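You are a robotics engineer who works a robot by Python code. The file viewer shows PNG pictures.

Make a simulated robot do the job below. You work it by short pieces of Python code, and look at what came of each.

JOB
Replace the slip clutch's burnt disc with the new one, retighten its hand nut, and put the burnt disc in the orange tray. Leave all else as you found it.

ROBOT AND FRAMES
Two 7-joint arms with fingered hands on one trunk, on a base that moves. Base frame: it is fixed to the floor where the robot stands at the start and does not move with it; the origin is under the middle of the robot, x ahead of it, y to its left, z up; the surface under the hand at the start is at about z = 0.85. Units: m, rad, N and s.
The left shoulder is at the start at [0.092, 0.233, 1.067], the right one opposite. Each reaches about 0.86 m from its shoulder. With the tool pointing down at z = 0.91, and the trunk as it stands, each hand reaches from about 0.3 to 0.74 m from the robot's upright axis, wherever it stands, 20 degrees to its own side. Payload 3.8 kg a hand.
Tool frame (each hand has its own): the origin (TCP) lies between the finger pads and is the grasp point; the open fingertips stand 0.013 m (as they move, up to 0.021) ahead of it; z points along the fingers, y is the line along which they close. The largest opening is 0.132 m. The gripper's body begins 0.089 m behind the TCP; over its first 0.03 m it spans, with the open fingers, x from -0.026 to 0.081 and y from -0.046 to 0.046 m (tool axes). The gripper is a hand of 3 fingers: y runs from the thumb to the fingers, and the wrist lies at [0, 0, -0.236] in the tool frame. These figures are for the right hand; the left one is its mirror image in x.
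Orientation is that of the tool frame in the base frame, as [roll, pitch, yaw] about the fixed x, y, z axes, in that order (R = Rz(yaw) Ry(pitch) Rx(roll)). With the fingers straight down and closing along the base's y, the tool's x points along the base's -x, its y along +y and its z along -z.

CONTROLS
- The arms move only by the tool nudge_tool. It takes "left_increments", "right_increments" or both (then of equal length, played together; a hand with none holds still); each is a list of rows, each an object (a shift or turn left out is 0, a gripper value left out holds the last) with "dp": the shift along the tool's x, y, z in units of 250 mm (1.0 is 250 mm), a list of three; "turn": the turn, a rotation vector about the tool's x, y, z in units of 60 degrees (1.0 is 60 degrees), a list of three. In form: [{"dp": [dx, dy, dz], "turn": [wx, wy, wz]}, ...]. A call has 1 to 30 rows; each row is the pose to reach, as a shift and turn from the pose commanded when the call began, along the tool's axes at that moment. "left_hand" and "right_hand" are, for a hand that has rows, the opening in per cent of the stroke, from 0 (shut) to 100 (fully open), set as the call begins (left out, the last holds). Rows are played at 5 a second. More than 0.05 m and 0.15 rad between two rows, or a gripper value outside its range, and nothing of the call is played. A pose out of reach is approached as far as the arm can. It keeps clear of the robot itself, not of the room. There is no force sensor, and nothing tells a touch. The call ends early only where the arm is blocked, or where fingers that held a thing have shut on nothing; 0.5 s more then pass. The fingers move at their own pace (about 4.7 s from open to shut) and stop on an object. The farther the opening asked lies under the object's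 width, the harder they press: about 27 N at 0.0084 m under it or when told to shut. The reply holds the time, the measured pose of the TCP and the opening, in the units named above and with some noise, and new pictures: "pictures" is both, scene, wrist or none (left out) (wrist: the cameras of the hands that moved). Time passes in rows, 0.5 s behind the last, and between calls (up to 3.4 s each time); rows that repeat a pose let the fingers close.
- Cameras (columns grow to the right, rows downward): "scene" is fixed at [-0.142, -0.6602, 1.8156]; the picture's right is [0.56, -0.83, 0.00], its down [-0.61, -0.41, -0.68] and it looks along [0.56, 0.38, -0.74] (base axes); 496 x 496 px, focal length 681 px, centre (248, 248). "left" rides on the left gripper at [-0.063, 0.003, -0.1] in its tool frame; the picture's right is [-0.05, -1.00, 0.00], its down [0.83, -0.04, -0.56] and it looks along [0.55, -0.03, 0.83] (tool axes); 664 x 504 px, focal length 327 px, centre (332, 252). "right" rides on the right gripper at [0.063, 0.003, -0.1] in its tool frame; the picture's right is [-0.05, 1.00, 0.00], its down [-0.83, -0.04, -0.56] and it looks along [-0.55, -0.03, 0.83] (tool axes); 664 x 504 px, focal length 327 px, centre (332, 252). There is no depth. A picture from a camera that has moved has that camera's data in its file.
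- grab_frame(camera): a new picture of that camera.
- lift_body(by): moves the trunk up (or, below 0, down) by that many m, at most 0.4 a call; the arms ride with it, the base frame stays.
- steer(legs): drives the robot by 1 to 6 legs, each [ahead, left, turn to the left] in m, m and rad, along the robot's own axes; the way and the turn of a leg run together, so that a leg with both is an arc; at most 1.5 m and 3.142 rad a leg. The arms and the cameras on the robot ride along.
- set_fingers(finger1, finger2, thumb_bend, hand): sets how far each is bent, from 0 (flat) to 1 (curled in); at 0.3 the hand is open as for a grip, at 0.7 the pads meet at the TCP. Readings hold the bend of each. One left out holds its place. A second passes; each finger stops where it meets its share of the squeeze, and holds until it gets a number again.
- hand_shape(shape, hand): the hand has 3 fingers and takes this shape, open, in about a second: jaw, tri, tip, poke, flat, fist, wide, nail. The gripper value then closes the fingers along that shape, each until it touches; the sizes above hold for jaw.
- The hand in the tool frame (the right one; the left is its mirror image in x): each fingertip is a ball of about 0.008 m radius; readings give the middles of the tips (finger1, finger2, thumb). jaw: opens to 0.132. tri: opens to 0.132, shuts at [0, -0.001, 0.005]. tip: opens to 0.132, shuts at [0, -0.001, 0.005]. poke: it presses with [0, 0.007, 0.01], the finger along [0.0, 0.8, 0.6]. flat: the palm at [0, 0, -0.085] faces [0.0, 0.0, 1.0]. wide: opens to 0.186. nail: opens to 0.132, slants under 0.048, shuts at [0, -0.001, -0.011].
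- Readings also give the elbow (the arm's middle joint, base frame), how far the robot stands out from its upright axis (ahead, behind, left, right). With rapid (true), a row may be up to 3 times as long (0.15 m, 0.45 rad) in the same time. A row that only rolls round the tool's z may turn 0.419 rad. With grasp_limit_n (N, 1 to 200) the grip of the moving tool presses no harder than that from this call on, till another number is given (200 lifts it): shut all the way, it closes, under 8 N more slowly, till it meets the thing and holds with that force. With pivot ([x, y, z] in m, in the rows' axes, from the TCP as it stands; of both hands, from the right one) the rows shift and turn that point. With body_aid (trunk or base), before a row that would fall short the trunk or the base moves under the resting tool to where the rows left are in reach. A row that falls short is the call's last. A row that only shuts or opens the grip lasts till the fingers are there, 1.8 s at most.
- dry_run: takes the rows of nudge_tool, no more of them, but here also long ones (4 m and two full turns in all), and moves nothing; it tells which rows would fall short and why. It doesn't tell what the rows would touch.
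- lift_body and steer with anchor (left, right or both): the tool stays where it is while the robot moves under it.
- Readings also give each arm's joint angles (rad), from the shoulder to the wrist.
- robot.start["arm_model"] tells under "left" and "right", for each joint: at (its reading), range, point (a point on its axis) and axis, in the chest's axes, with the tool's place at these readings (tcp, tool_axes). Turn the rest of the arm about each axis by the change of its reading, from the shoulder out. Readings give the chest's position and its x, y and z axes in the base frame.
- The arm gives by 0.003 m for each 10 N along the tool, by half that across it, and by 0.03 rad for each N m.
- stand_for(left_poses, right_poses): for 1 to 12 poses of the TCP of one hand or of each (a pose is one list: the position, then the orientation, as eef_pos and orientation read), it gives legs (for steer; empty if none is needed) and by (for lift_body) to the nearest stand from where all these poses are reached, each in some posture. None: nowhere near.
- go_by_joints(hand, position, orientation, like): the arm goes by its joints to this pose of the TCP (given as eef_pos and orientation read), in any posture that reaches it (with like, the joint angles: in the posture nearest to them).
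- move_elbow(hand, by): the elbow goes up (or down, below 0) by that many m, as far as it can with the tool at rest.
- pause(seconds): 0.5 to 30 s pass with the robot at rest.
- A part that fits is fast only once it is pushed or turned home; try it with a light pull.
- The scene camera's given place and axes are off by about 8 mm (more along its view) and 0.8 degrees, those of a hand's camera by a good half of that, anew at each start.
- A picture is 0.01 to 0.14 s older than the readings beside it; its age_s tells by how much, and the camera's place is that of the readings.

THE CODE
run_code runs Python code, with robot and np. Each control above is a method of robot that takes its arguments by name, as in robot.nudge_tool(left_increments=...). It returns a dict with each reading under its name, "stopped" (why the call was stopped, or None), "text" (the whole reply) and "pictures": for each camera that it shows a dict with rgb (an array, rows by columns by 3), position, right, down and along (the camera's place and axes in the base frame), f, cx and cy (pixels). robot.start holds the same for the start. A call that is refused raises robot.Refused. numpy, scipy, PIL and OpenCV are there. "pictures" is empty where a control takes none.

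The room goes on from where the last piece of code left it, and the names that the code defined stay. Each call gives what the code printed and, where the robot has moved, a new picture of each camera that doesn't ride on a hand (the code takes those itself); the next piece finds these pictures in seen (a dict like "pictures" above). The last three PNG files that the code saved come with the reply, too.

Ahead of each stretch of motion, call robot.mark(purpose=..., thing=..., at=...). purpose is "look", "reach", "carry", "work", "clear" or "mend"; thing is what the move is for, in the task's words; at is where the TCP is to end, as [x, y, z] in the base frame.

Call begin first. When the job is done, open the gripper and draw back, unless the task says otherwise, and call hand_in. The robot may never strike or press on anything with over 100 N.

Request:
begin()

```text
The code runs in /workdir/runs/start0.
clock: 0.0
left_eef_pos: [0.4381, -0.0275, 1.0517]
left_orientation: [3.14, -0.001, -3.14]
left_width: 0.132
left_shape: jaw
left_bend: [0.3, 0.3, 0.3]
left_fingertips: [[-0.0117, 0.0745, 0.0045], [0.0122, 0.0745, 0.0047], [-0.0001, -0.0747, 0.0041]]
left_joint angles: [2.339, 0.648, -1.045, 1.541, -1.243, 1.915, -0.054]
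left_elbow: [0.395, 0.2476, 1.1749]
right_eef_pos: [0.4191, -0.3959, 1.0754]
right_orientation: [3.142, 0.0, 3.14]
right_width: 0.1319
right_shape: jaw
right_bend: [0.3, 0.3, 0.3]
right_fingertips: [[0.0131, 0.0733, 0.0054], [-0.0116, 0.0742, 0.005], [-0.0002, -0.0754, 0.0035]]
right_joint angles: [0.426, 2.213, 0.414, 1.646, -0.93, 1.777, 1.997]
right_elbow: [0.1477, -0.493, 1.2318]
trunk travel left (down, up): [-0.356, 0.126]
robot x, y, heading: [0.0004, 0.0024, -0.002]
stands out: [0.526, 0.28, 0.314, 0.57]
chest position: [0.0456, -0.0001, 1.0543]
chest axes: [[0.8782, 0.0, -0.4783], [0.0, 1.0, 0.0], [0.4783, 0.0, 0.8782]]
at 0 s; pictures: scene
```

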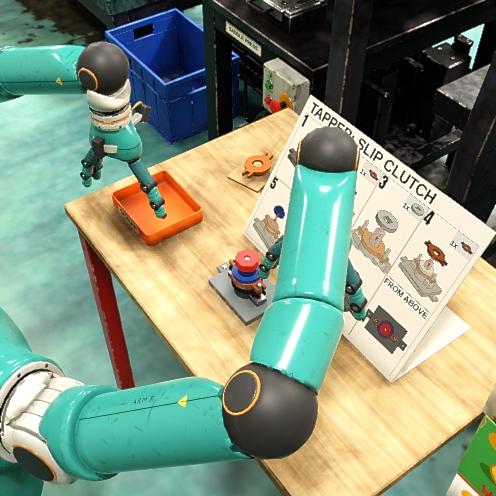

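```python
from PIL import Image
import cv2
def save(p,name,scale=1):
    im=Image.fromarray(p['rgb'])
    if scale!=1: im=im.resize((int(im.width*scale),int(im.height*scale)),Image.LANCZOS)
    im.save(name)
P={}
for c in ['scene','left','right']:
    r=robot.grab_frame(camera=c)
    P[c]=r['pictures'][c]
    print({k:v for k,v in P[c].items() if k!='rgb'})
    save(P[c],c+'.png',2)
print(robot.start.keys())
print(robot.start['arm_model'])
```

```text
{'position': array([-0.142 , -0.6602,  1.8156]), 'right': array([ 0.5615, -0.8275,  0.    ]), 'down': array([-0.6105, -0.4143, -0.675 ]), 'along': array([ 0.5585,  0.379 , -0.7378]), 'f': 681.4, 'cx': 248.0, 'cy': 248.0, 'age_s': 0.091}
{'position': array([ 0.5004, -0.0228,  1.1519]), 'right': array([ 5.360e-02, -9.986e-01, -3.000e-04]), 'down': array([-0.83  , -0.0448,  0.556 ]), 'along': array([-0.5552, -0.0296, -0.8313]), 'f': 327.2, 'cx': 332.0, 'cy': 252.0, 'age_s': 0.044}
{'position': array([ 0.3557, -0.3944,  1.176 ]), 'right': array([0.0539, 0.9985, 0.0022]), 'down': array([ 0.83  , -0.0461,  0.556 ]), 'along': array([ 0.5552, -0.0282, -0.8313]), 'f': 327.2, 'cx': 332.0, 'cy': 252.0, 'age_s': 0.035}
dict_keys(['stopped', 'text', 'clock', 'left_eef_pos', 'left_orientation', 'left_width', 'left_shape', 'left_bend', 'left_fingertips', 'left_joint angles', 'left_elbow', 'right_eef_pos', 'right_orientation', 'right_width', 'right_shape', 'right_bend', 'right_fingertips', 'right_joint angles', 'right_elbow', 'trunk travel left (down, up)', 'robot x, y, heading', 'stands out', 'chest position', 'chest axes', 'pictures', 'arm_model'])
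{'left': {'at': [2.33874, 0.64717, -1.04528, 1.54113, -1.24302, 1.91463, -0.05341], 'range': [[-1.15192, 2.96706], [-0.40143, 2.56563], [-2.56563, 2.56563], [0.03491, 2.51327], [-2.86234, 2.86234], [-2.00713, 2.00713], [-3.00197, 3.00197]], 'point': [[0.02, 0.1739, 0.0], [0.0347, 0.2327, 0.033], [0.1001, 0.2455, 0.1031], [0.2487, 0.2473, 0.2755], [0.2578, 0.1625, 0.3272], [0.2342, -0.0277, 0.3922], [0.2605, -0.0277, 0.3439]], 'axis': [[0.0, -0.9553, -0.2955], [-0.6946, -0.2126, 0.6873], [-0.6765, -0.132, -0.7245], [0.7236, -0.3017, -0.6207], [0.1165, 0.9399, -0.321], [0.877, 0.0544, 0.4774], [-0.4782, 0.0005, 0.8783]], 'slides': [False, False, False, False, False, False, False], 'tcp': [0.3472, -0.0278, 0.1846], 'tool_axes': [[-0.8783, -0.001, -0.4782], [-0.0007, 1.0, -0.0009], [0.4782, -0.0005, -0.8783]]}, 'right': {'at': [0.42603, 2.21395, 0.41434, 1.64585, -0.93044, 1.77675, 1.99596], 'range': [[-1.15192, 2.96706], [-0.40143, 2.56563], [-2.56563, 2.56563], [0.03491, 2.51327], [-2.86234, 2.86234], [-2.00713, 2.00713], [-3.00197, 3.00197]], 'point': [[0.02, -0.1739, 0.0], [0.0284, -0.2424, 0.0017], [0.015, -0.3206, 0.057], [0.0036, -0.4931, 0.2051], [0.0663, -0.4778, 0.2811], [0.205, -0.3963, 0.4039], [0.2313, -0.3963, 0.3556]], 'axis': [[0.0, -0.9553, 0.2955], [-0.9106, -0.1221, -0.3948], [-0.139, -0.8091, 0.571], [-0.7229, 0.477, 0.4999], [0.6854, 0.4029, 0.6066], [-0.3614, 0.9114, -0.1969], [0.4787, 0.0001, -0.878]], 'slides': [False, False, False, False, False, False, False], 'tcp': [0.3181, -0.3963, 0.1964], 'tool_axes': [[-0.878, 0.001, -0.4787], [0.0008, 1.0, 0.0006], [0.4787, 0.0001, -0.878]]}}
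at 0 s; pictures: scene.png, left.png, right.png
```

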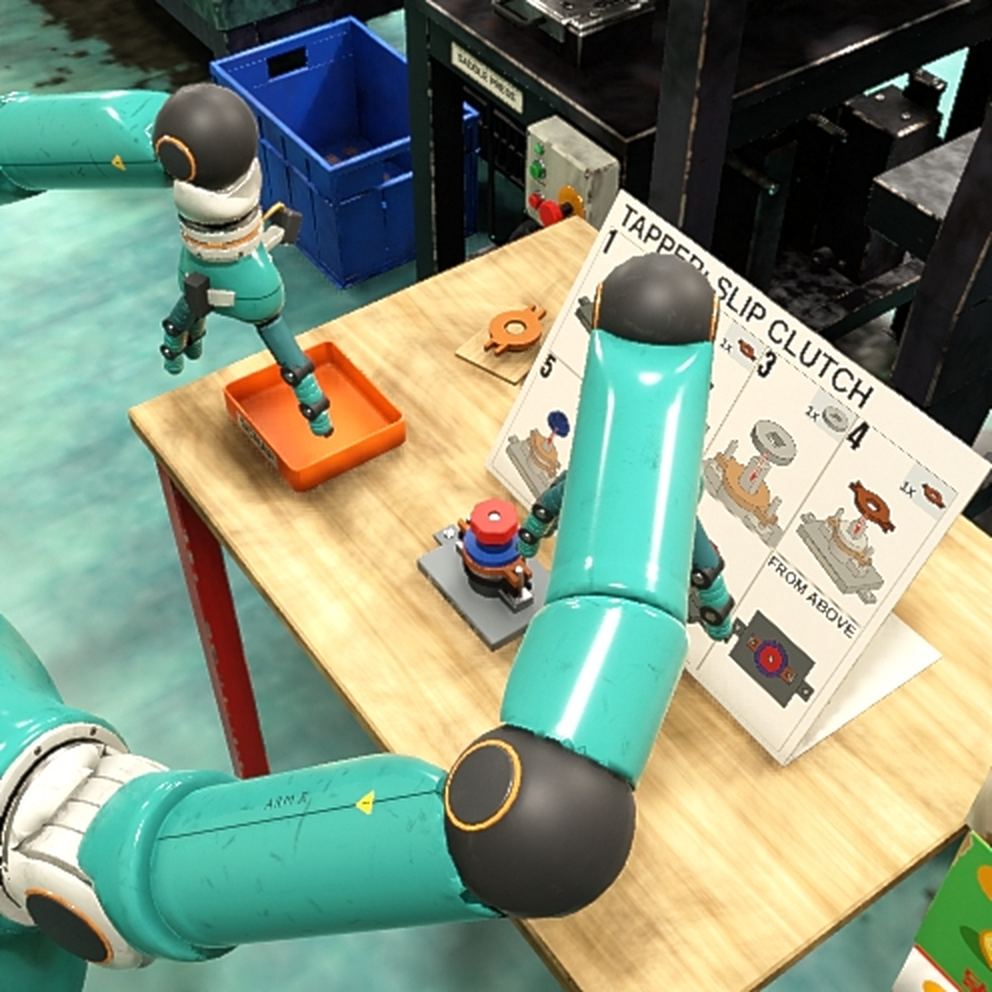

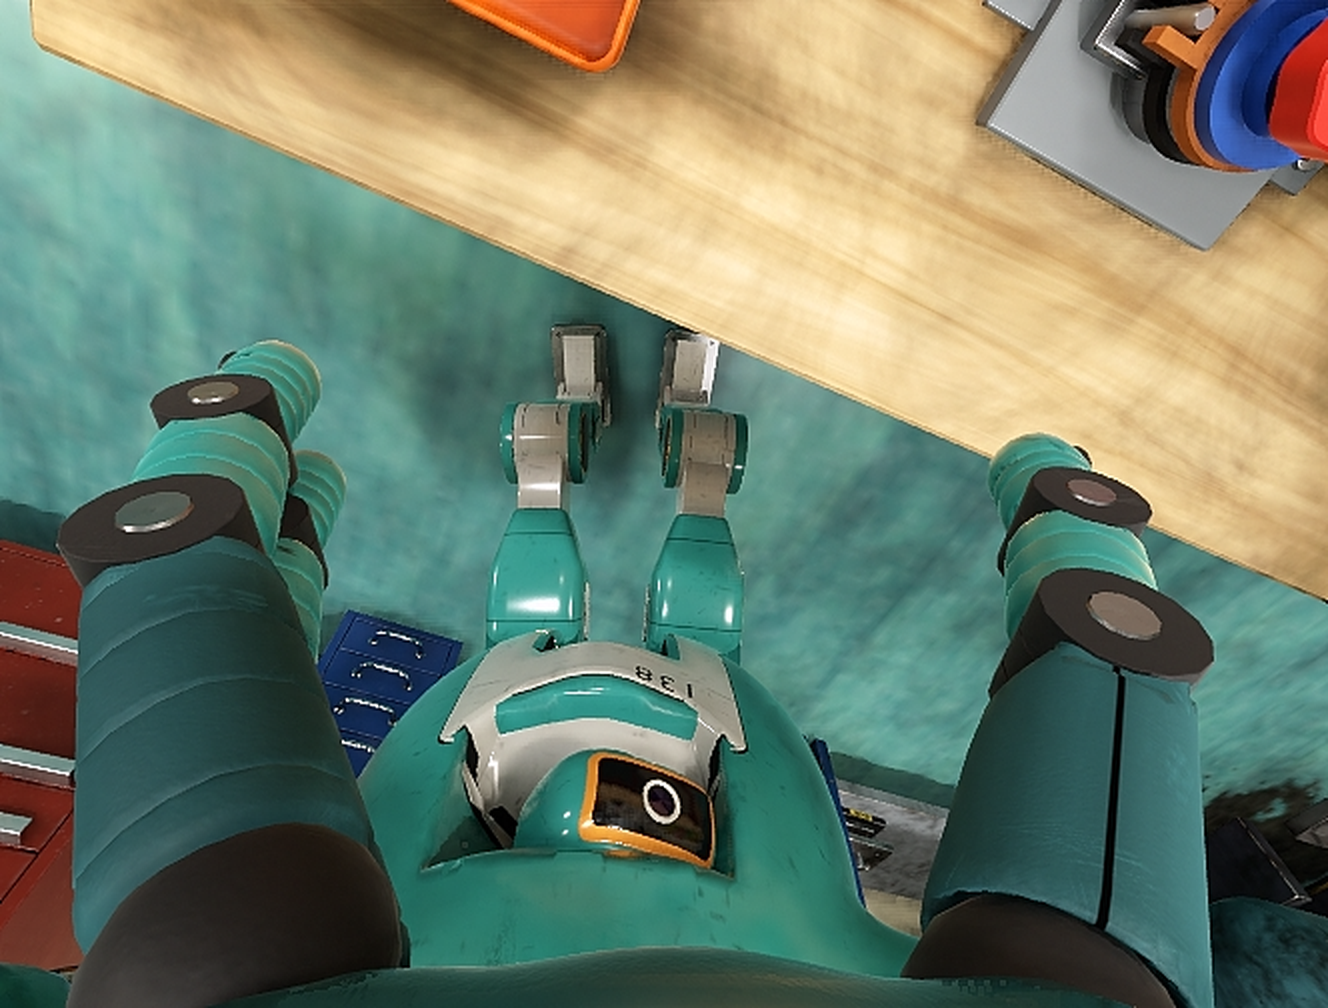

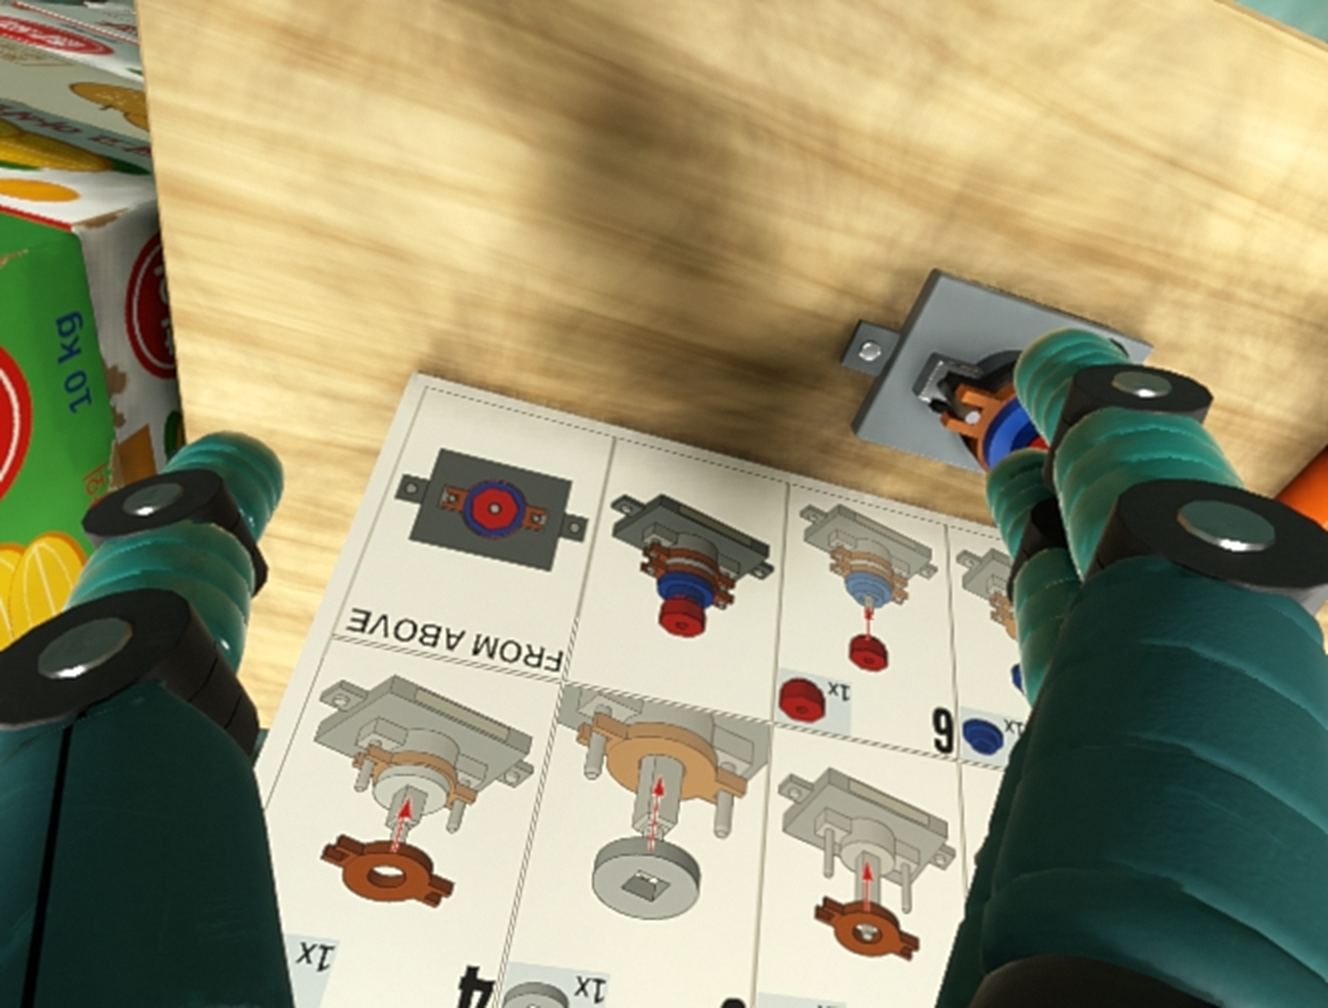

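```python
def crop(p,box,name,scale=6,rot=0):
    im=Image.fromarray(p['rgb']).crop(box)
    im=im.resize((int(im.width*scale),int(im.height*scale)),Image.BICUBIC)
    if rot: im=im.rotate(rot,expand=True)
    im.save(name)
crop(P['scene'],(195,230,295,330),'a.png',10)
crop(P['left'],(480,0,664,135),'b.png',7)
crop(P['right'],(120,170,530,504),'c.png',3.3,180)
```

```text
at 0 s; pictures: a.png, b.png, c.png
```

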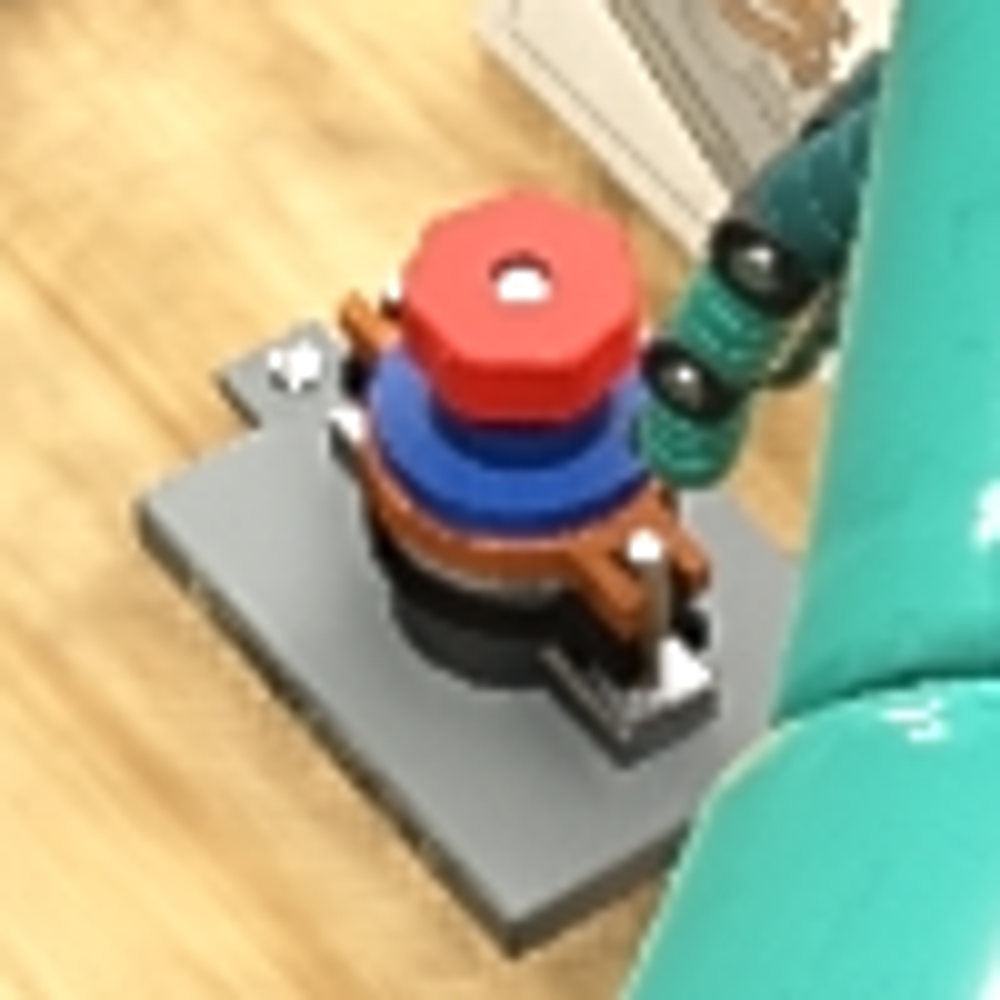

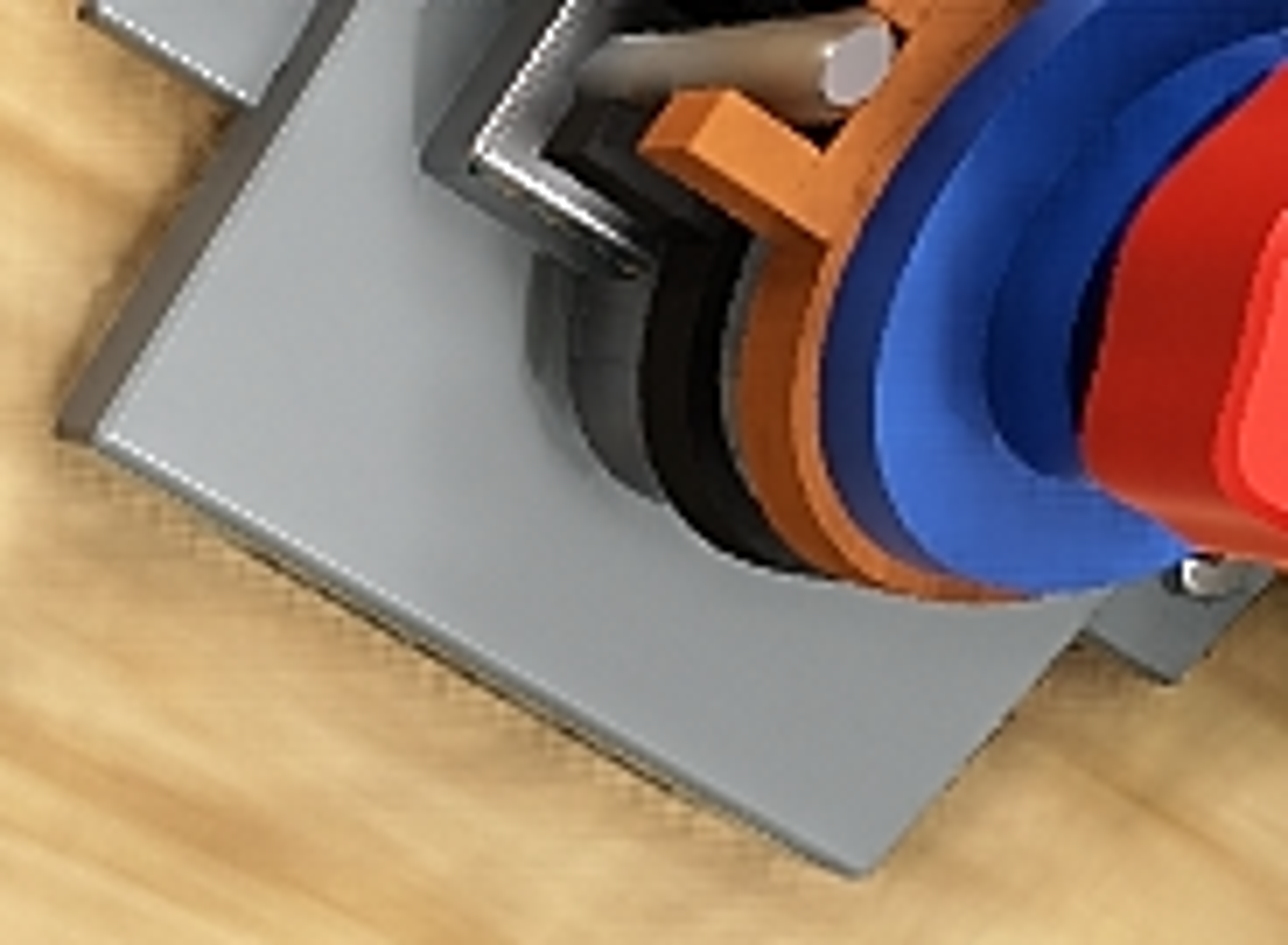

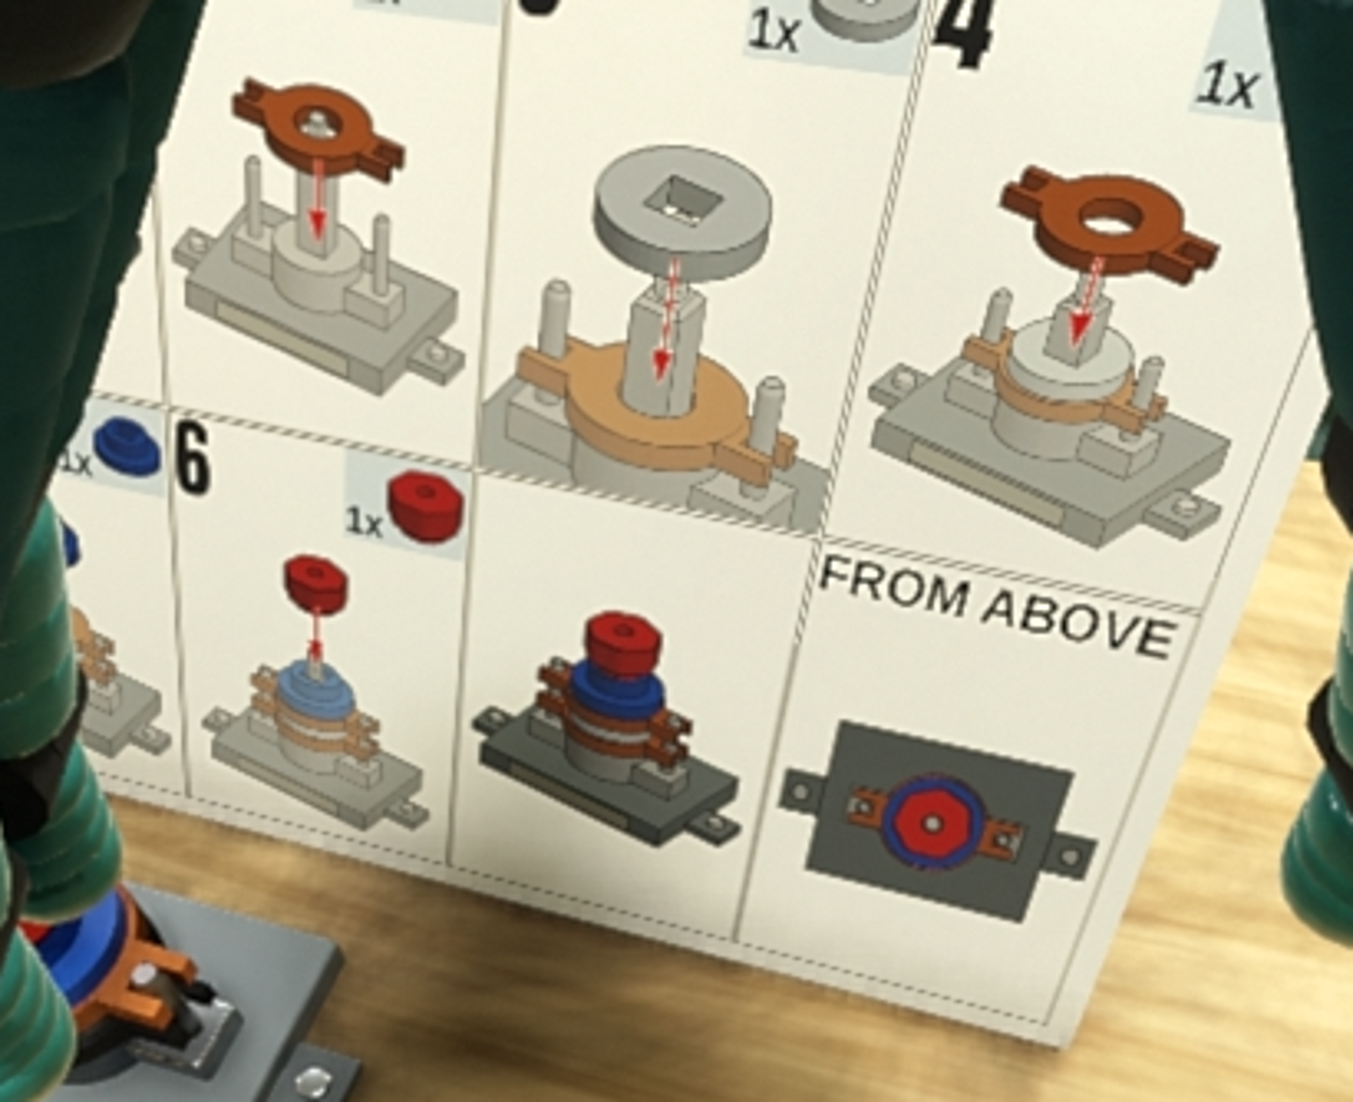

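```python
from scipy.spatial.transform import Rotation as Rot
np.set_printoptions(precision=4,suppress=True)
def ray(p,u,v):
    d=p['along']+p['right']*(u-p['cx'])/p['f']+p['down']*(v-p['cy'])/p['f']
    return np.array(p['position']),d/np.linalg.norm(d)
def hit(p,u,v,z):
    o,d=ray(p,u,v); return o+d*(z-o[2])/d[2]
def proj(p,X):
    X=np.asarray(X,float)-p['position']
    z=X@p['along']
    return np.stack([p['cx']+p['f']*(X@p['right'])/z,p['cy']+p['f']*(X@p['down'])/z],-1)
def tri(obs):
    A=np.zeros((3,3));b=np.zeros(3)
    for p,u,v in obs:
        o,d=ray(p,u,v);M=np.eye(3)-np.outer(d,d);A+=M;b+=M@o
    X=np.linalg.solve(A,b)
    return X,[np.round(proj(p,X)-[u,v],1) for p,u,v in obs]
S,L,R=P['scene'],P['left'],P['right']
print(tri([(S,208.8,280.5),(L,494.3,62.4)]))
print(tri([(S,246.2,322),(L,604.6,123.6),(R,469,135)]))
print(tri([(S,259.5,284.7),(R,486.5,208.5)]))
print(tri([(S,234.5,258.8),(L,602.5,8.5)]))
for z in [.93,.94,.95,.96]:print(hit(S,247,257.7,z))
print('new disc',hit(S,257.5,164,.86),'tray',hit(S,160,212,.85))
for q in [(65,206),(290,108),(280,496),(243,233),(392,382),(470,328)]: print(q,hit(S,*q,.85))
crop(S,(215,130,295,210),'a.png',12)
crop(R,(400,110,600,260),'b.png',6)
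crop(S,(100,160,220,260),'c.png',8)
```

```text
(array([ 0.4851, -0.1513,  0.8494]), [array([ 1.8, -0.7]), array([-4.1,  3.9])])
(array([ 0.4449, -0.2634,  0.8499]), [array([ 2.5, -0.1]), array([-3.9,  2.7]), array([ 2.3, -0. ])])
(array([ 0.5243, -0.2334,  0.8517]), [array([-0.1, -0. ]), array([-0.2, -0.1])])
(array([ 0.5189, -0.186 ,  0.901 ]), [array([ 1.6, -1.1]), array([-6.4,  5.9])])
[ 0.5085 -0.2167  0.93  ]
[ 0.5011 -0.2217  0.94  ]
[ 0.4938 -0.2267  0.95  ]
[ 0.4865 -0.2317  0.96  ]
new disc [ 0.7946 -0.0492  0.86  ] tray [0.5707 0.0381 0.85  ]
(65, 206) [0.4757 0.2091 0.85  ]
(290, 108) [1.0161 0.0056 0.85  ]
(280, 496) [ 0.2141 -0.4743  0.85  ]
(243, 233) [ 0.6164 -0.1337  0.85  ]
(392, 382) [ 0.4759 -0.5242  0.85  ]
(470, 328) [ 0.6495 -0.5884  0.85  ]
at 0 s; pictures: a.png, b.png, c.png
```

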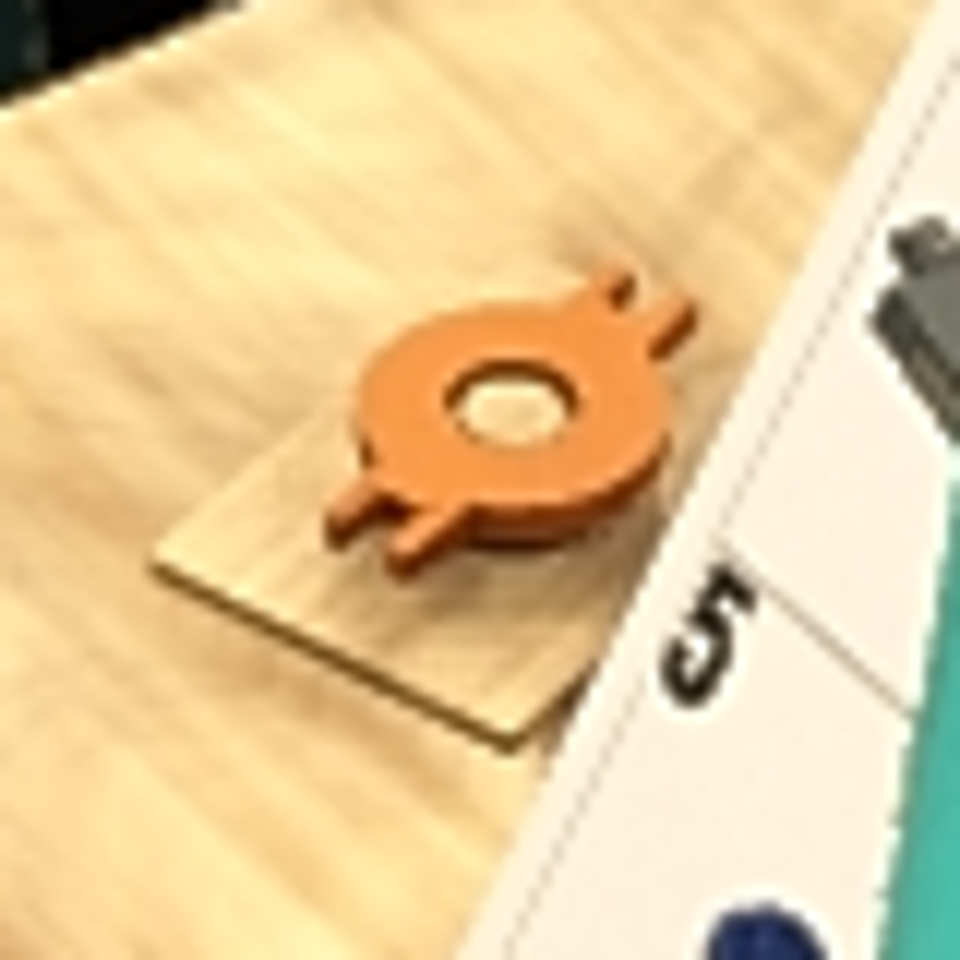

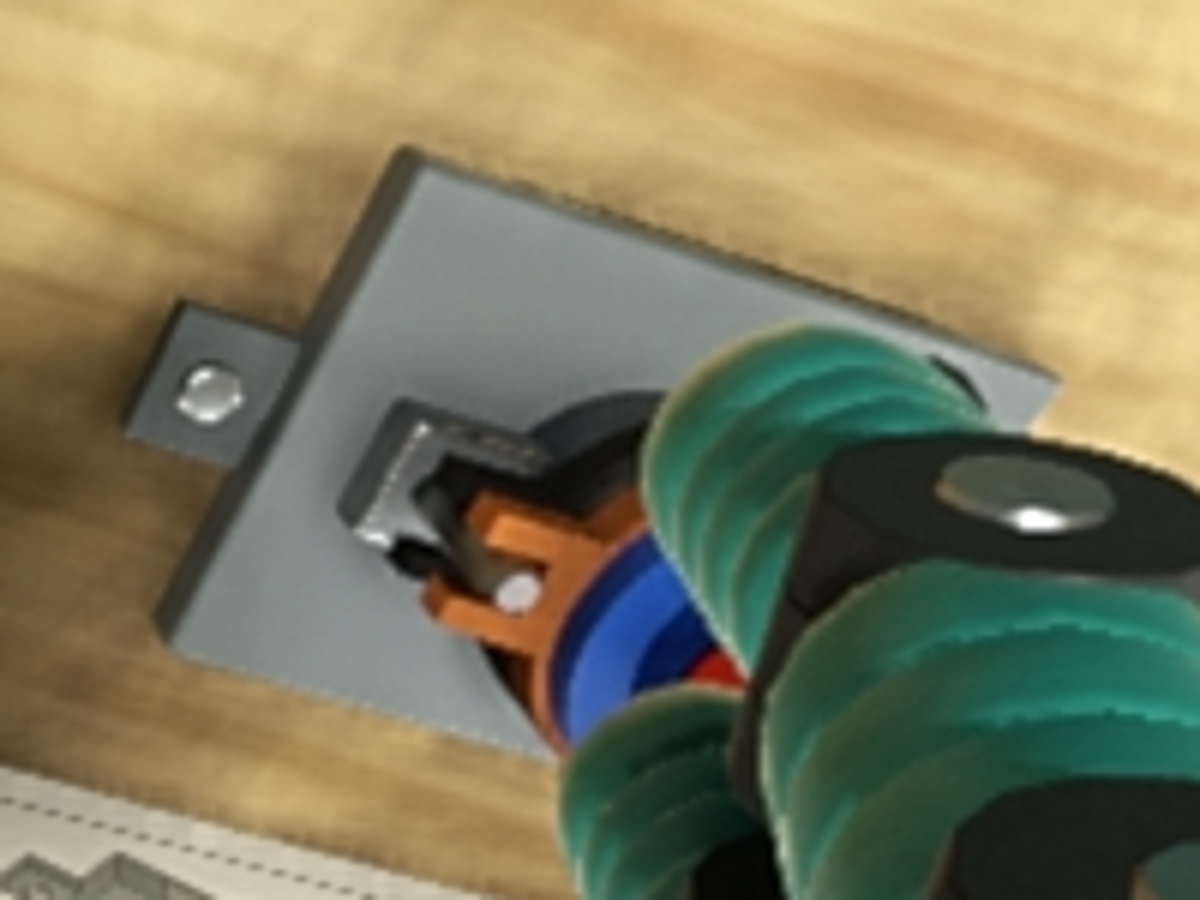

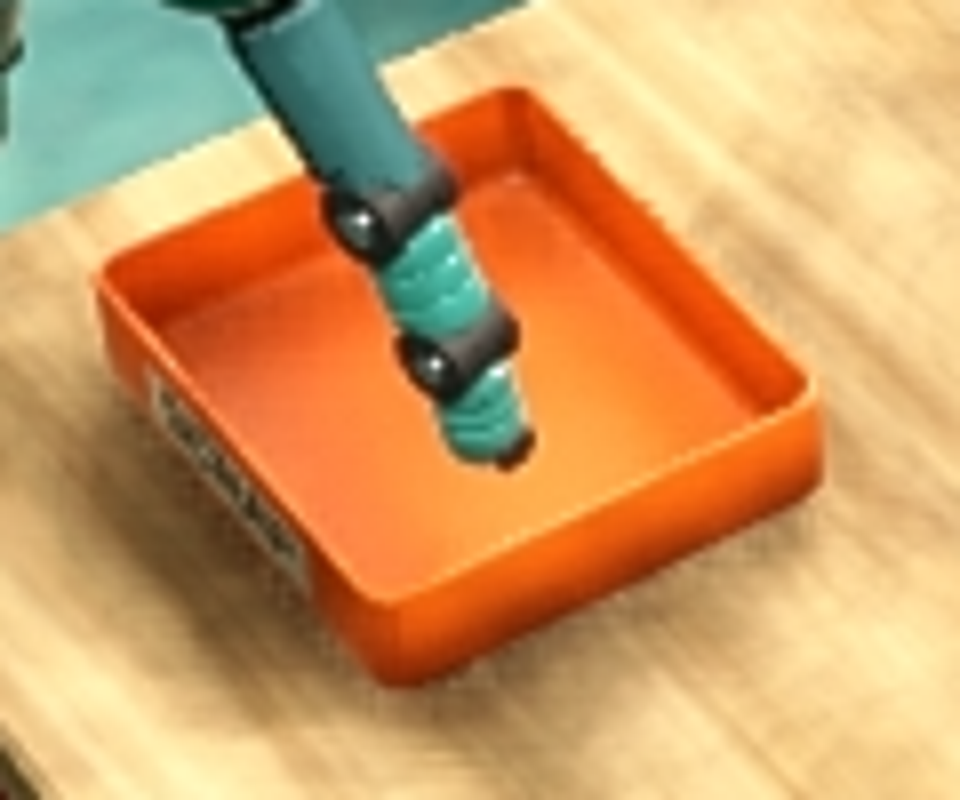

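```python
rs=[robot.grab_frame(camera='right') for i in range(6)]
print(rs[0].keys()); print(rs[0]['text'])
for r in rs: print(r.get('right_eef_pos'),r.get('right_orientation'),r['pictures']['right']['position'],r['pictures']['right']['along'])
print(np.abs(rs[0]['pictures']['right']['rgb'].astype(float)-rs[1]['pictures']['right']['rgb']).mean())
for zt in [.835,.85]:
    A=hit(S,243,233,zt);B=hit(S,392,382,zt);u=(A-B)/np.linalg.norm(A-B);n=np.array([u[1],-u[0],0])
    o,d=ray(S,311,95);T=o+d*((A-o)@u)/(d@u)
    print(A,B,u,T,(T-A)@n,T[2]-zt)
pi=np.pi
print(robot.stand_for(left_poses=[[0.80,-0.045,0.865,pi,0,np.radians(190)],[0.51,-0.22,0.88,pi,0,np.radians(250)],[0.58,0.04,0.87,pi,0,np.radians(200)]])['text'])
print(robot.stand_for(right_poses=[[0.80,-0.045,0.865,pi,0,np.radians(190)],[0.51,-0.22,0.88,pi,0,np.radians(250)],[0.58,0.04,0.87,pi,0,np.radians(200)]])['text'])
```

```text
dict_keys(['stopped', 'text', 'taken', 'pictures'])
taken
None None [ 0.3557 -0.3944  1.176 ] [ 0.5552 -0.0282 -0.8313]
None None [ 0.3557 -0.3944  1.176 ] [ 0.5552 -0.0282 -0.8313]
None None [ 0.3557 -0.3944  1.176 ] [ 0.5552 -0.0282 -0.8313]
None None [ 0.3557 -0.3944  1.176 ] [ 0.5552 -0.0282 -0.8313]
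None None [ 0.3557 -0.3944  1.176 ] [ 0.5552 -0.0282 -0.8313]
None None [ 0.3557 -0.3944  1.176 ] [ 0.5552 -0.0282 -0.8313]
10.373075635876841
[ 0.6282 -0.1255  0.835 ] [ 0.4855 -0.522   0.835 ] [0.3385 0.941  0.    ] [ 0.7712 -0.177   1.0994] 0.15202679727401888 0.2643716870008537
[ 0.6164 -0.1337  0.85  ] [ 0.4759 -0.5242  0.85  ] [0.3385 0.941  0.    ] [ 0.7573 -0.1844  1.1103] 0.149701280285328 0.2603276575239898
legs: [[0.225, 0.0, 0.0], [0.0, 0.0, -0.262]]
by: 0.0
legs: [[0.15, 0.15, 0.0], [0.0, 0.0, 0.524]]
by: 0.0
at 0 s; pictures: scene
```

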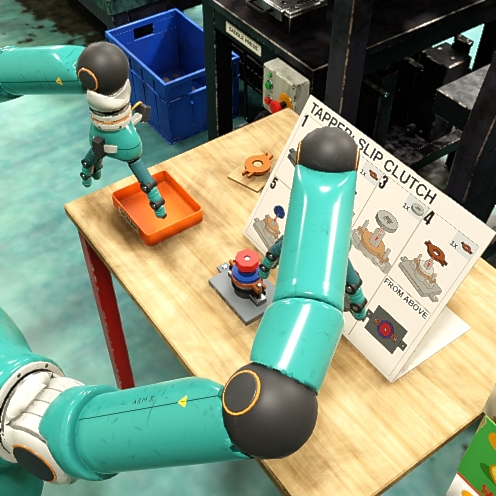

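```python
def avg(cam,n=8):
    ps=[robot.grab_frame(camera=cam)['pictures'][cam] for i in range(n)]
    p=dict(ps[-1]); p['rgb']=np.clip(np.mean([q['rgb'].astype(float) for q in ps],0)+.5,0,255).astype(np.uint8)
    return p
S0=avg('scene',12);L0=avg('left');R0=avg('right')
e1=hit(S0,215+368/12,130+535/12,.87);e2=hit(S0,215+652/12,130+282/12,.87)
print(e1,e2,np.linalg.norm(e2-e1),np.degrees(np.arctan2(*(e2-e1)[[1,0]])))
th=np.radians(-20)
def Rz(a): return Rot.from_euler('z',a).as_matrix()
for sh in [0.06,0.08,0.10,0.12,0.14]:
    o=Rz(th)@np.array([sh,0,0])
    def T(p,yaw): return list(Rz(-th)@(np.array(p)-o))+[pi,0,np.radians(yaw)-th]
    lp=[T([0.80,-0.045,0.86],y) for y in (255,270)]+[T([0.80,-0.045,0.96],265),T([0.51,-0.22,0.87],250),T([0.51,-0.22,0.97],250),T([0.58,0.04,0.86],250)]
    rp=[T([0.51,-0.22,0.92],y) for y in (160,250,340,430)]+[T([0.51,-0.22,0.87],250),T([0.40,-0.36,0.85],250)]
    print(sh,robot.stand_for(left_poses=lp,right_poses=rp)['text'])
crop(S0,(195,230,295,330),'a.png',10)
crop(S0,(235,85,496,390),'b.png',4)
```

```text
[ 0.7429 -0.0538  0.87  ] [ 0.8279 -0.0576  0.87  ] 0.08512455404068589 -2.500091722311417
Traceback (most recent call last):
  File "code5", line 16, in <module>
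    print(sh,robot.stand_for(left_poses=lp,right_poses=rp)['text'])
             ~~~~~~~~~~~~~~~^^^^^^^^^^^^^^^^^^^^^^^^^^^^^^
Refused: 7.853981633974483 is not a number from -6.98132 to 6.98132
at 0 s; pictures: none, as the robot has not moved
```

```python
wrap=lambda a:(a+pi)%(2*pi)-pi
for sh in [0.06,0.08,0.10,0.12,0.14,0.16,0.18]:
    o=Rz(th)@np.array([sh,0,0])
    def T(p,yaw): return [float(v) for v in Rz(-th)@(np.array(p)-o)]+[pi,0,float(wrap(np.radians(yaw)-th))]
    lp=[T([0.80,-0.045,0.86],y) for y in (178,)]+[T([0.80,-0.045,0.96],178),T([0.51,-0.22,0.87],250),T([0.51,-0.22,0.97],250),T([0.58,0.04,0.86],220)]
    rp=[T([0.51,-0.22,0.92],y) for y in (160,250,340,430)]+[T([0.51,-0.22,0.87],250),T([0.40,-0.36,0.85],250)]
    print(sh,robot.stand_for(left_poses=lp)['text'].replace('\n',' '),'|',robot.stand_for(right_poses=rp)['text'].replace('\n',' '))
crop(S0,(195,230,295,330),'a.png',10)
crop(S0,(235,85,496,390),'b.png',4)
```

```text
0.06 legs: [[0.15, 0.0, 0.0]] by: 0.0 | legs: [[0.0, 0.075, 0.0]] by: 0.0
0.08 legs: [[0.15, 0.0, 0.0]] by: 0.0 | legs: [] by: 0.1
0.1 legs: [[0.075, 0.0, 0.0]] by: 0.0 | legs: [] by: 0.1
0.12 legs: [[0.075, 0.0, 0.0]] by: 0.0 | legs: [] by: 0.1
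0.14 legs: [[0.075, 0.0, 0.0]] by: 0.0 | legs: [] by: 0.1
0.16 legs: [[0.0, 0.0, -0.262]] by: 0.0 | legs: [] by: -0.1
0.18 legs: [] by: 0.0 | legs: [] by: -0.1
at 0 s; pictures: scene, a.png, b.png
```

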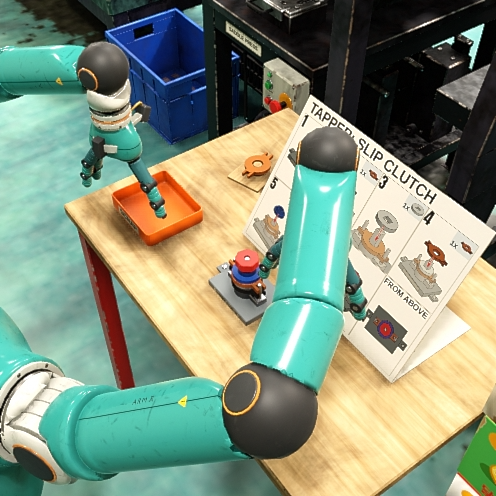

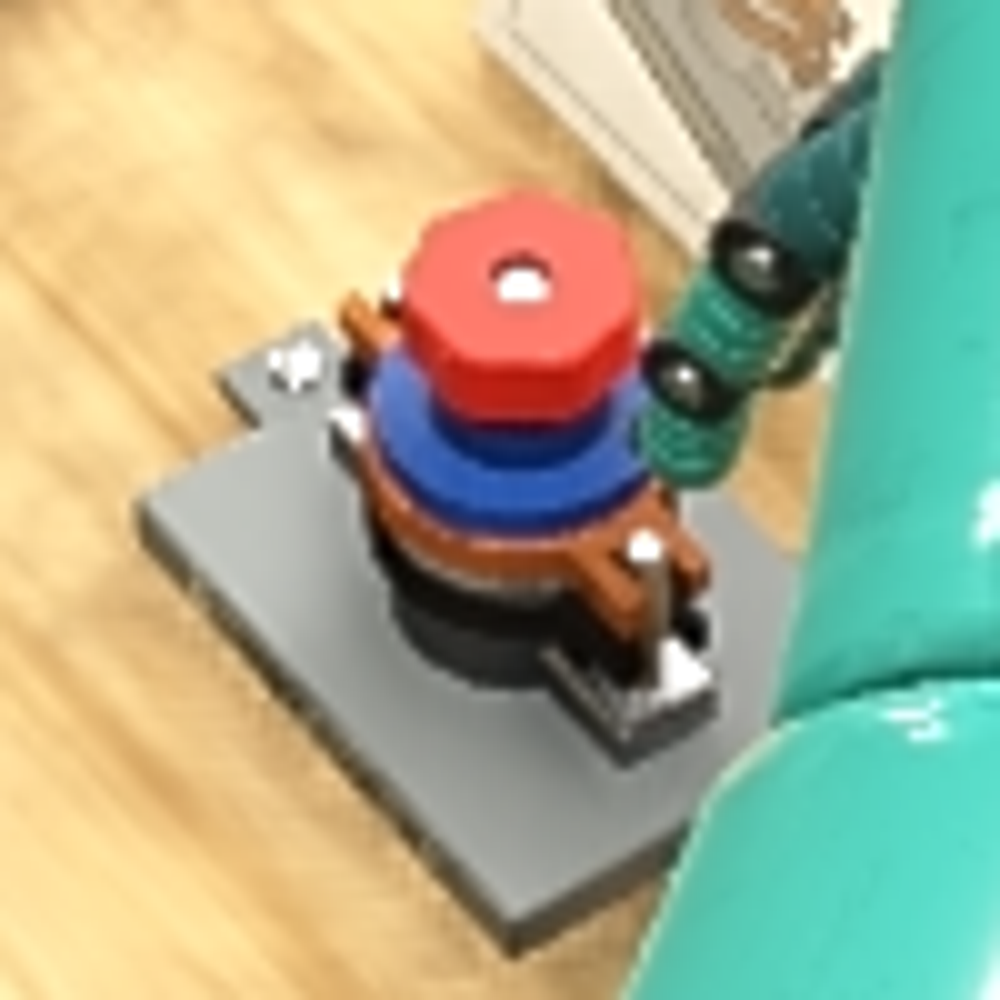

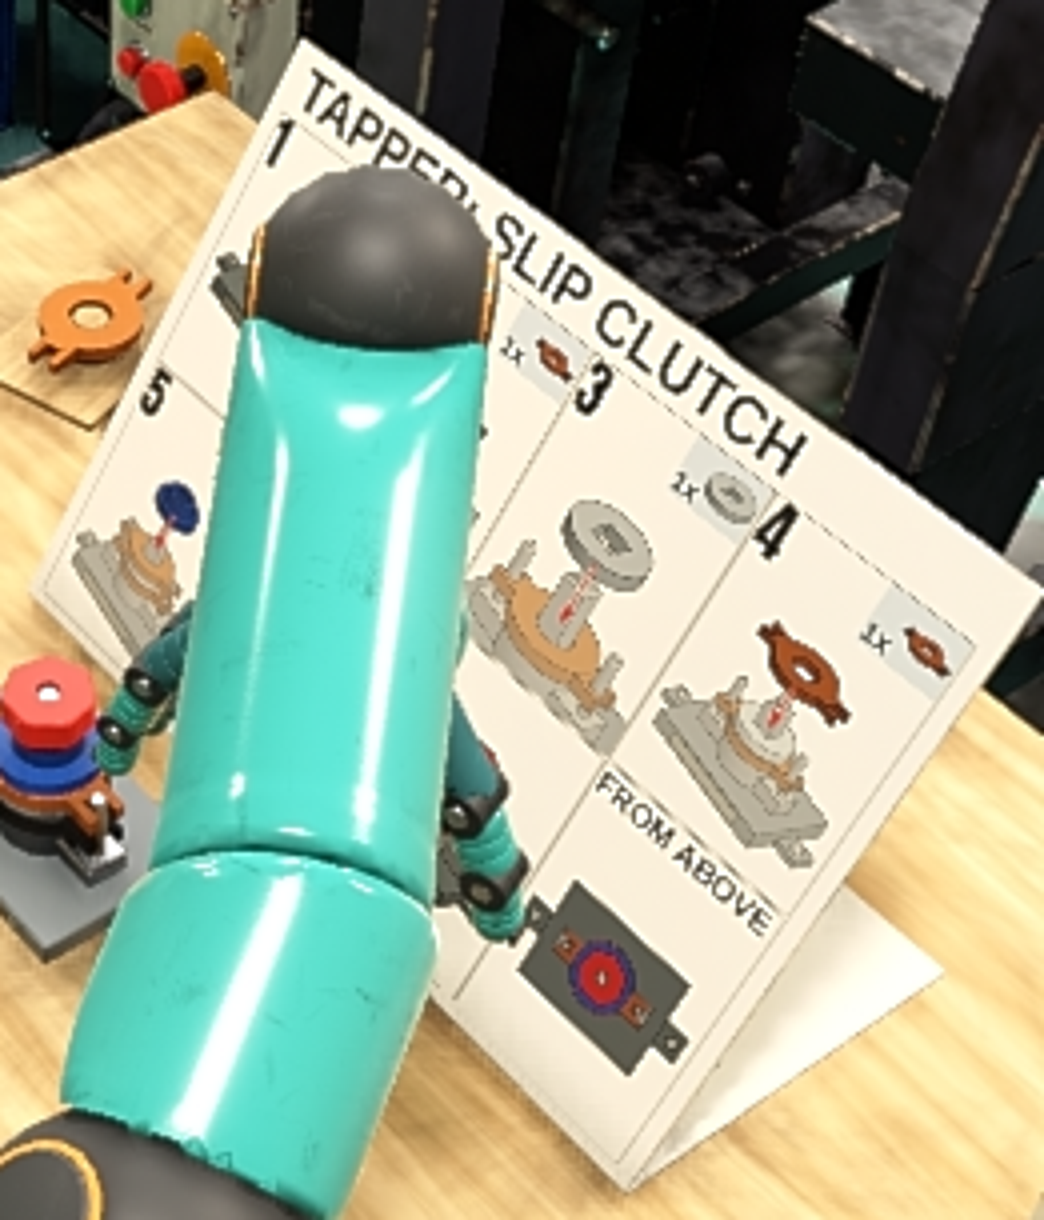

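```python
from scipy.optimize import least_squares
AM=robot.start['arm_model']
def fk(h,q,cp=None,ca=None):
    m=AM[h];Rm=np.eye(3);t=np.zeros(3);pts=[]
    for i in range(7):
        p=np.array(m['point'][i]);a=np.array(m['axis'][i]);a/=np.linalg.norm(a)
        pts.append(Rm@p+t)
        Ri=Rot.from_rotvec(a*(q[i]-m['at'][i])).as_matrix()
        t=t+Rm@(p-Ri@p);Rm=Rm@Ri
    p=Rm@np.array(m['tcp'])+t;Rt=Rm@np.array(m['tool_axes']).T
    if cp is None: cp=np.array(robot.start['chest position']);ca=np.array(robot.start['chest axes']).T
    return cp+ca@p,ca@Rt,[cp+ca@x for x in pts]
for h in ['left','right']:
    print(fk(h,robot.start[h+'_joint angles'])[:2])
def down(yaw): return Rot.from_euler('xyz',[pi,0,np.radians(yaw)]).as_matrix()
def ik(h,p,Rt,q0,cp=None,ca=None,w=0.002):
    lo,hi=np.array(AM[h]['range']).T
    def f(q):
        a,b,_=fk(h,q,cp,ca);return np.r_[a-p,0.3*Rot.from_matrix(b@Rt.T).as_rotvec(),w*(q-q0)]
    s=least_squares(f,np.clip(q0,lo+.031,hi-.031),bounds=(lo+.03,hi-.03))
    return s.x,np.linalg.norm(s.fun[:6])
for sh in [0.08,0.12,0.15]:
    o=Rz(th)@np.array([sh,0,0]);print('shift',sh)
    for h,lst in [('left',[([0.80,-0.045,0.86],178),([0.80,-0.045,0.96],178),([0.51,-0.22,0.87],250),([0.51,-0.22,0.97],250),([0.58,0.04,0.86],220)]),('right',[([0.51,-0.22,0.92],250),([0.51,-0.22,0.87],250),([0.51,-0.22,0.98],250),([0.42,-0.36,0.85],250)])]:
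        for p,y in lst:
            q,e=ik(h,Rz(-th)@(np.array(p)-o),down(y+20),np.array(robot.start[h+'_joint angles']))
            print(h,p,y,np.round(q,2),round(e,4),np.round(fk(h,q)[2][3],2))
```

```text
(array([ 0.439 , -0.0276,  1.0507]), array([[-1.    , -0.0012,  0.0002],
       [-0.0011,  1.    , -0.0007],
       [-0.0002, -0.0007, -1.    ]]))
(array([ 0.4187, -0.3964,  1.0743]), array([[-1.    ,  0.0021, -0.0004],
       [ 0.0021,  1.    ,  0.0012],
       [ 0.0005,  0.0013, -1.    ]]))
shift 0.08
left [0.8, -0.045, 0.86] 178 [ 2.01  0.82 -1.28  0.79 -1.54  1.63 -0.84] 0.0001 [0.4  0.32 1.08]
left [0.8, -0.045, 0.96] 178 [ 2.18  0.78 -1.28  0.61 -1.53  1.79 -0.93] 0.0001 [0.4  0.3  1.13]
left [0.51, -0.22, 0.87] 250 [ 2.08  0.63 -1.26  1.64 -1.49  1.63  1.47] 0.0 [0.41 0.26 1.09]
left [0.51, -0.22, 0.97] 250 [ 2.29  0.66 -1.26  1.54 -1.29  1.71  1.42] 0.0 [0.4  0.25 1.16]
left [0.58, 0.04, 0.86] 220 [ 1.85  1.44 -1.21  2.1  -1.43  1.53  0.57] 0.0 [0.29 0.49 1.1 ]
right [0.51, -0.22, 0.92] 250 [-0.78  2.54  1.57  1.97 -1.22  1.27  1.23] 0.101 [ 0.3  -0.42  1.18]
right [0.51, -0.22, 0.87] 250 [-0.89  2.54  1.57  2.01 -1.33  1.2   1.26] 0.105 [ 0.3  -0.42  1.15]
right [0.51, -0.22, 0.98] 250 [-0.65  2.54  1.57  1.91 -1.11  1.35  1.2 ] 0.1001 [ 0.29 -0.41  1.2 ]
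right [0.42, -0.36, 0.85] 250 [-0.51  2.54  0.99  1.99 -1.16  1.11  1.05] 0.0 [ 0.28 -0.42  1.21]
shift 0.12
left [0.8, -0.045, 0.86] 178 [ 1.95  0.97 -1.24  1.13 -1.54  1.63 -0.66] 0.0 [0.38 0.37 1.08]
left [0.8, -0.045, 0.96] 178 [ 2.12  0.96 -1.21  1.02 -1.5   1.8  -0.71] 0.0 [0.39 0.36 1.13]
left [0.51, -0.22, 0.87] 250 [ 2.08  0.65 -1.26  1.79 -1.48  1.62  1.6 ] 0.0 [0.41 0.27 1.09]
left [0.51, -0.22, 0.97] 250 [ 2.32  0.69 -1.27  1.7  -1.24  1.67  1.54] 0.0 [0.4  0.26 1.17]
left [0.58, 0.04, 0.86] 220 [ 1.86  1.51 -1.22  2.25 -1.41  1.5   0.66] 0.0 [0.27 0.5  1.11]
right [0.51, -0.22, 0.92] 250 [-0.74  2.54  1.57  2.05 -1.2   1.27  1.32] 0.0888 [ 0.29 -0.42  1.18]
right [0.51, -0.22, 0.87] 250 [-0.87  2.54  1.57  2.1  -1.32  1.21  1.34] 0.0935 [ 0.3  -0.42  1.16]
right [0.51, -0.22, 0.98] 250 [-0.61  2.54  1.57  1.99 -1.07  1.36  1.28] 0.0873 [ 0.28 -0.41  1.21]
right [0.42, -0.36, 0.85] 250 [-0.32  2.54  0.81  2.16 -1.12  1.    1.11] 0.0 [ 0.26 -0.41  1.24]
shift 0.15
left [0.8, -0.045, 0.86] 178 [ 1.92  1.06 -1.22  1.32 -1.52  1.63 -0.56] 0.0 [0.37 0.4  1.08]
left [0.8, -0.045, 0.96] 178 [ 2.08  1.05 -1.18  1.23 -1.47  1.81 -0.59] 0.0 [0.37 0.39 1.12]
left [0.51, -0.22, 0.87] 250 [ 2.09  0.65 -1.26  1.89 -1.47  1.61  1.7 ] 0.0 [0.41 0.27 1.09]
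left [0.51, -0.22, 0.97] 250 [ 2.35  0.71 -1.28  1.8  -1.21  1.63  1.63] 0.0 [0.39 0.27 1.18]
left [0.58, 0.04, 0.86] 220 [ 1.87  1.56 -1.23  2.36 -1.4   1.48  0.71] 0.0 [0.26 0.51 1.12]
right [0.51, -0.22, 0.92] 250 [-0.72  2.54  1.57  2.12 -1.18  1.27  1.38] 0.0814 [ 0.29 -0.42  1.19]
right [0.51, -0.22, 0.87] 250 [-0.85  2.54  1.57  2.16 -1.32  1.21  1.41] 0.0865 [ 0.3  -0.42  1.16]
right [0.51, -0.22, 0.98] 250 [-0.57  2.54  1.57  2.05 -1.05  1.36  1.34] 0.0792 [ 0.28 -0.41  1.21]
right [0.42, -0.36, 0.85] 250 [-0.24  2.52  0.75  2.28 -1.14  0.97  1.18] 0.0 [ 0.25 -0.42  1.25]
at 0 s; pictures: none, as the robot has not moved
```

```python
robot.mark(purpose='reach',thing='hand nut',at=[0.50,-0.195,1.05])
r=robot.steer(legs=[[0.105,0.0,-0.349]])
print(r['text'])
last=r
L1=avg('left');S1=avg('scene');R1=avg('right')
L1['r']=r;L0['r']=robot.start
save(L1,'a.png',2);save(R1,'b.png',1.5)
```

```text
clock: 1.8
left_eef_pos: [0.5048, -0.1941, 1.0509]
left_orientation: [-3.141, 0.0, 2.796]
left_width: 0.132
left_shape: jaw
left_bend: [0.3, 0.3, 0.3]
left_fingertips: [[-0.0117, 0.0745, 0.0045], [0.0122, 0.0745, 0.0047], [-0.0001, -0.0747, 0.0041]]
left_joint angles: [2.339, 0.648, -1.045, 1.541, -1.243, 1.915, -0.054]
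left_elbow: [0.5601, 0.0792, 1.1788]
right_eef_pos: [0.361, -0.5344, 1.0755]
right_orientation: [-3.141, 0.0, 2.79]
right_width: 0.1319
right_shape: jaw
right_bend: [0.3, 0.3, 0.3]
right_fingertips: [[0.0131, 0.0733, 0.0054], [-0.0116, 0.0742, 0.005], [-0.0002, -0.0754, 0.0035]]
right_joint angles: [0.426, 2.213, 0.414, 1.646, -0.93, 1.777, 1.997]
right_elbow: [0.0707, -0.5289, 1.2342]
trunk travel left (down, up): [-0.356, 0.126]
robot x, y, heading: [0.1031, -0.0168, -0.347]
stands out: [0.526, 0.28, 0.314, 0.571]
chest position: [0.1456, -0.0323, 1.0558]
chest axes: [[0.8251, -0.3002, -0.4786], [0.3419, 0.9397, 0.0002], [0.4497, -0.1638, 0.8781]]
at 2 s; pictures: scene, a.png, b.png
```

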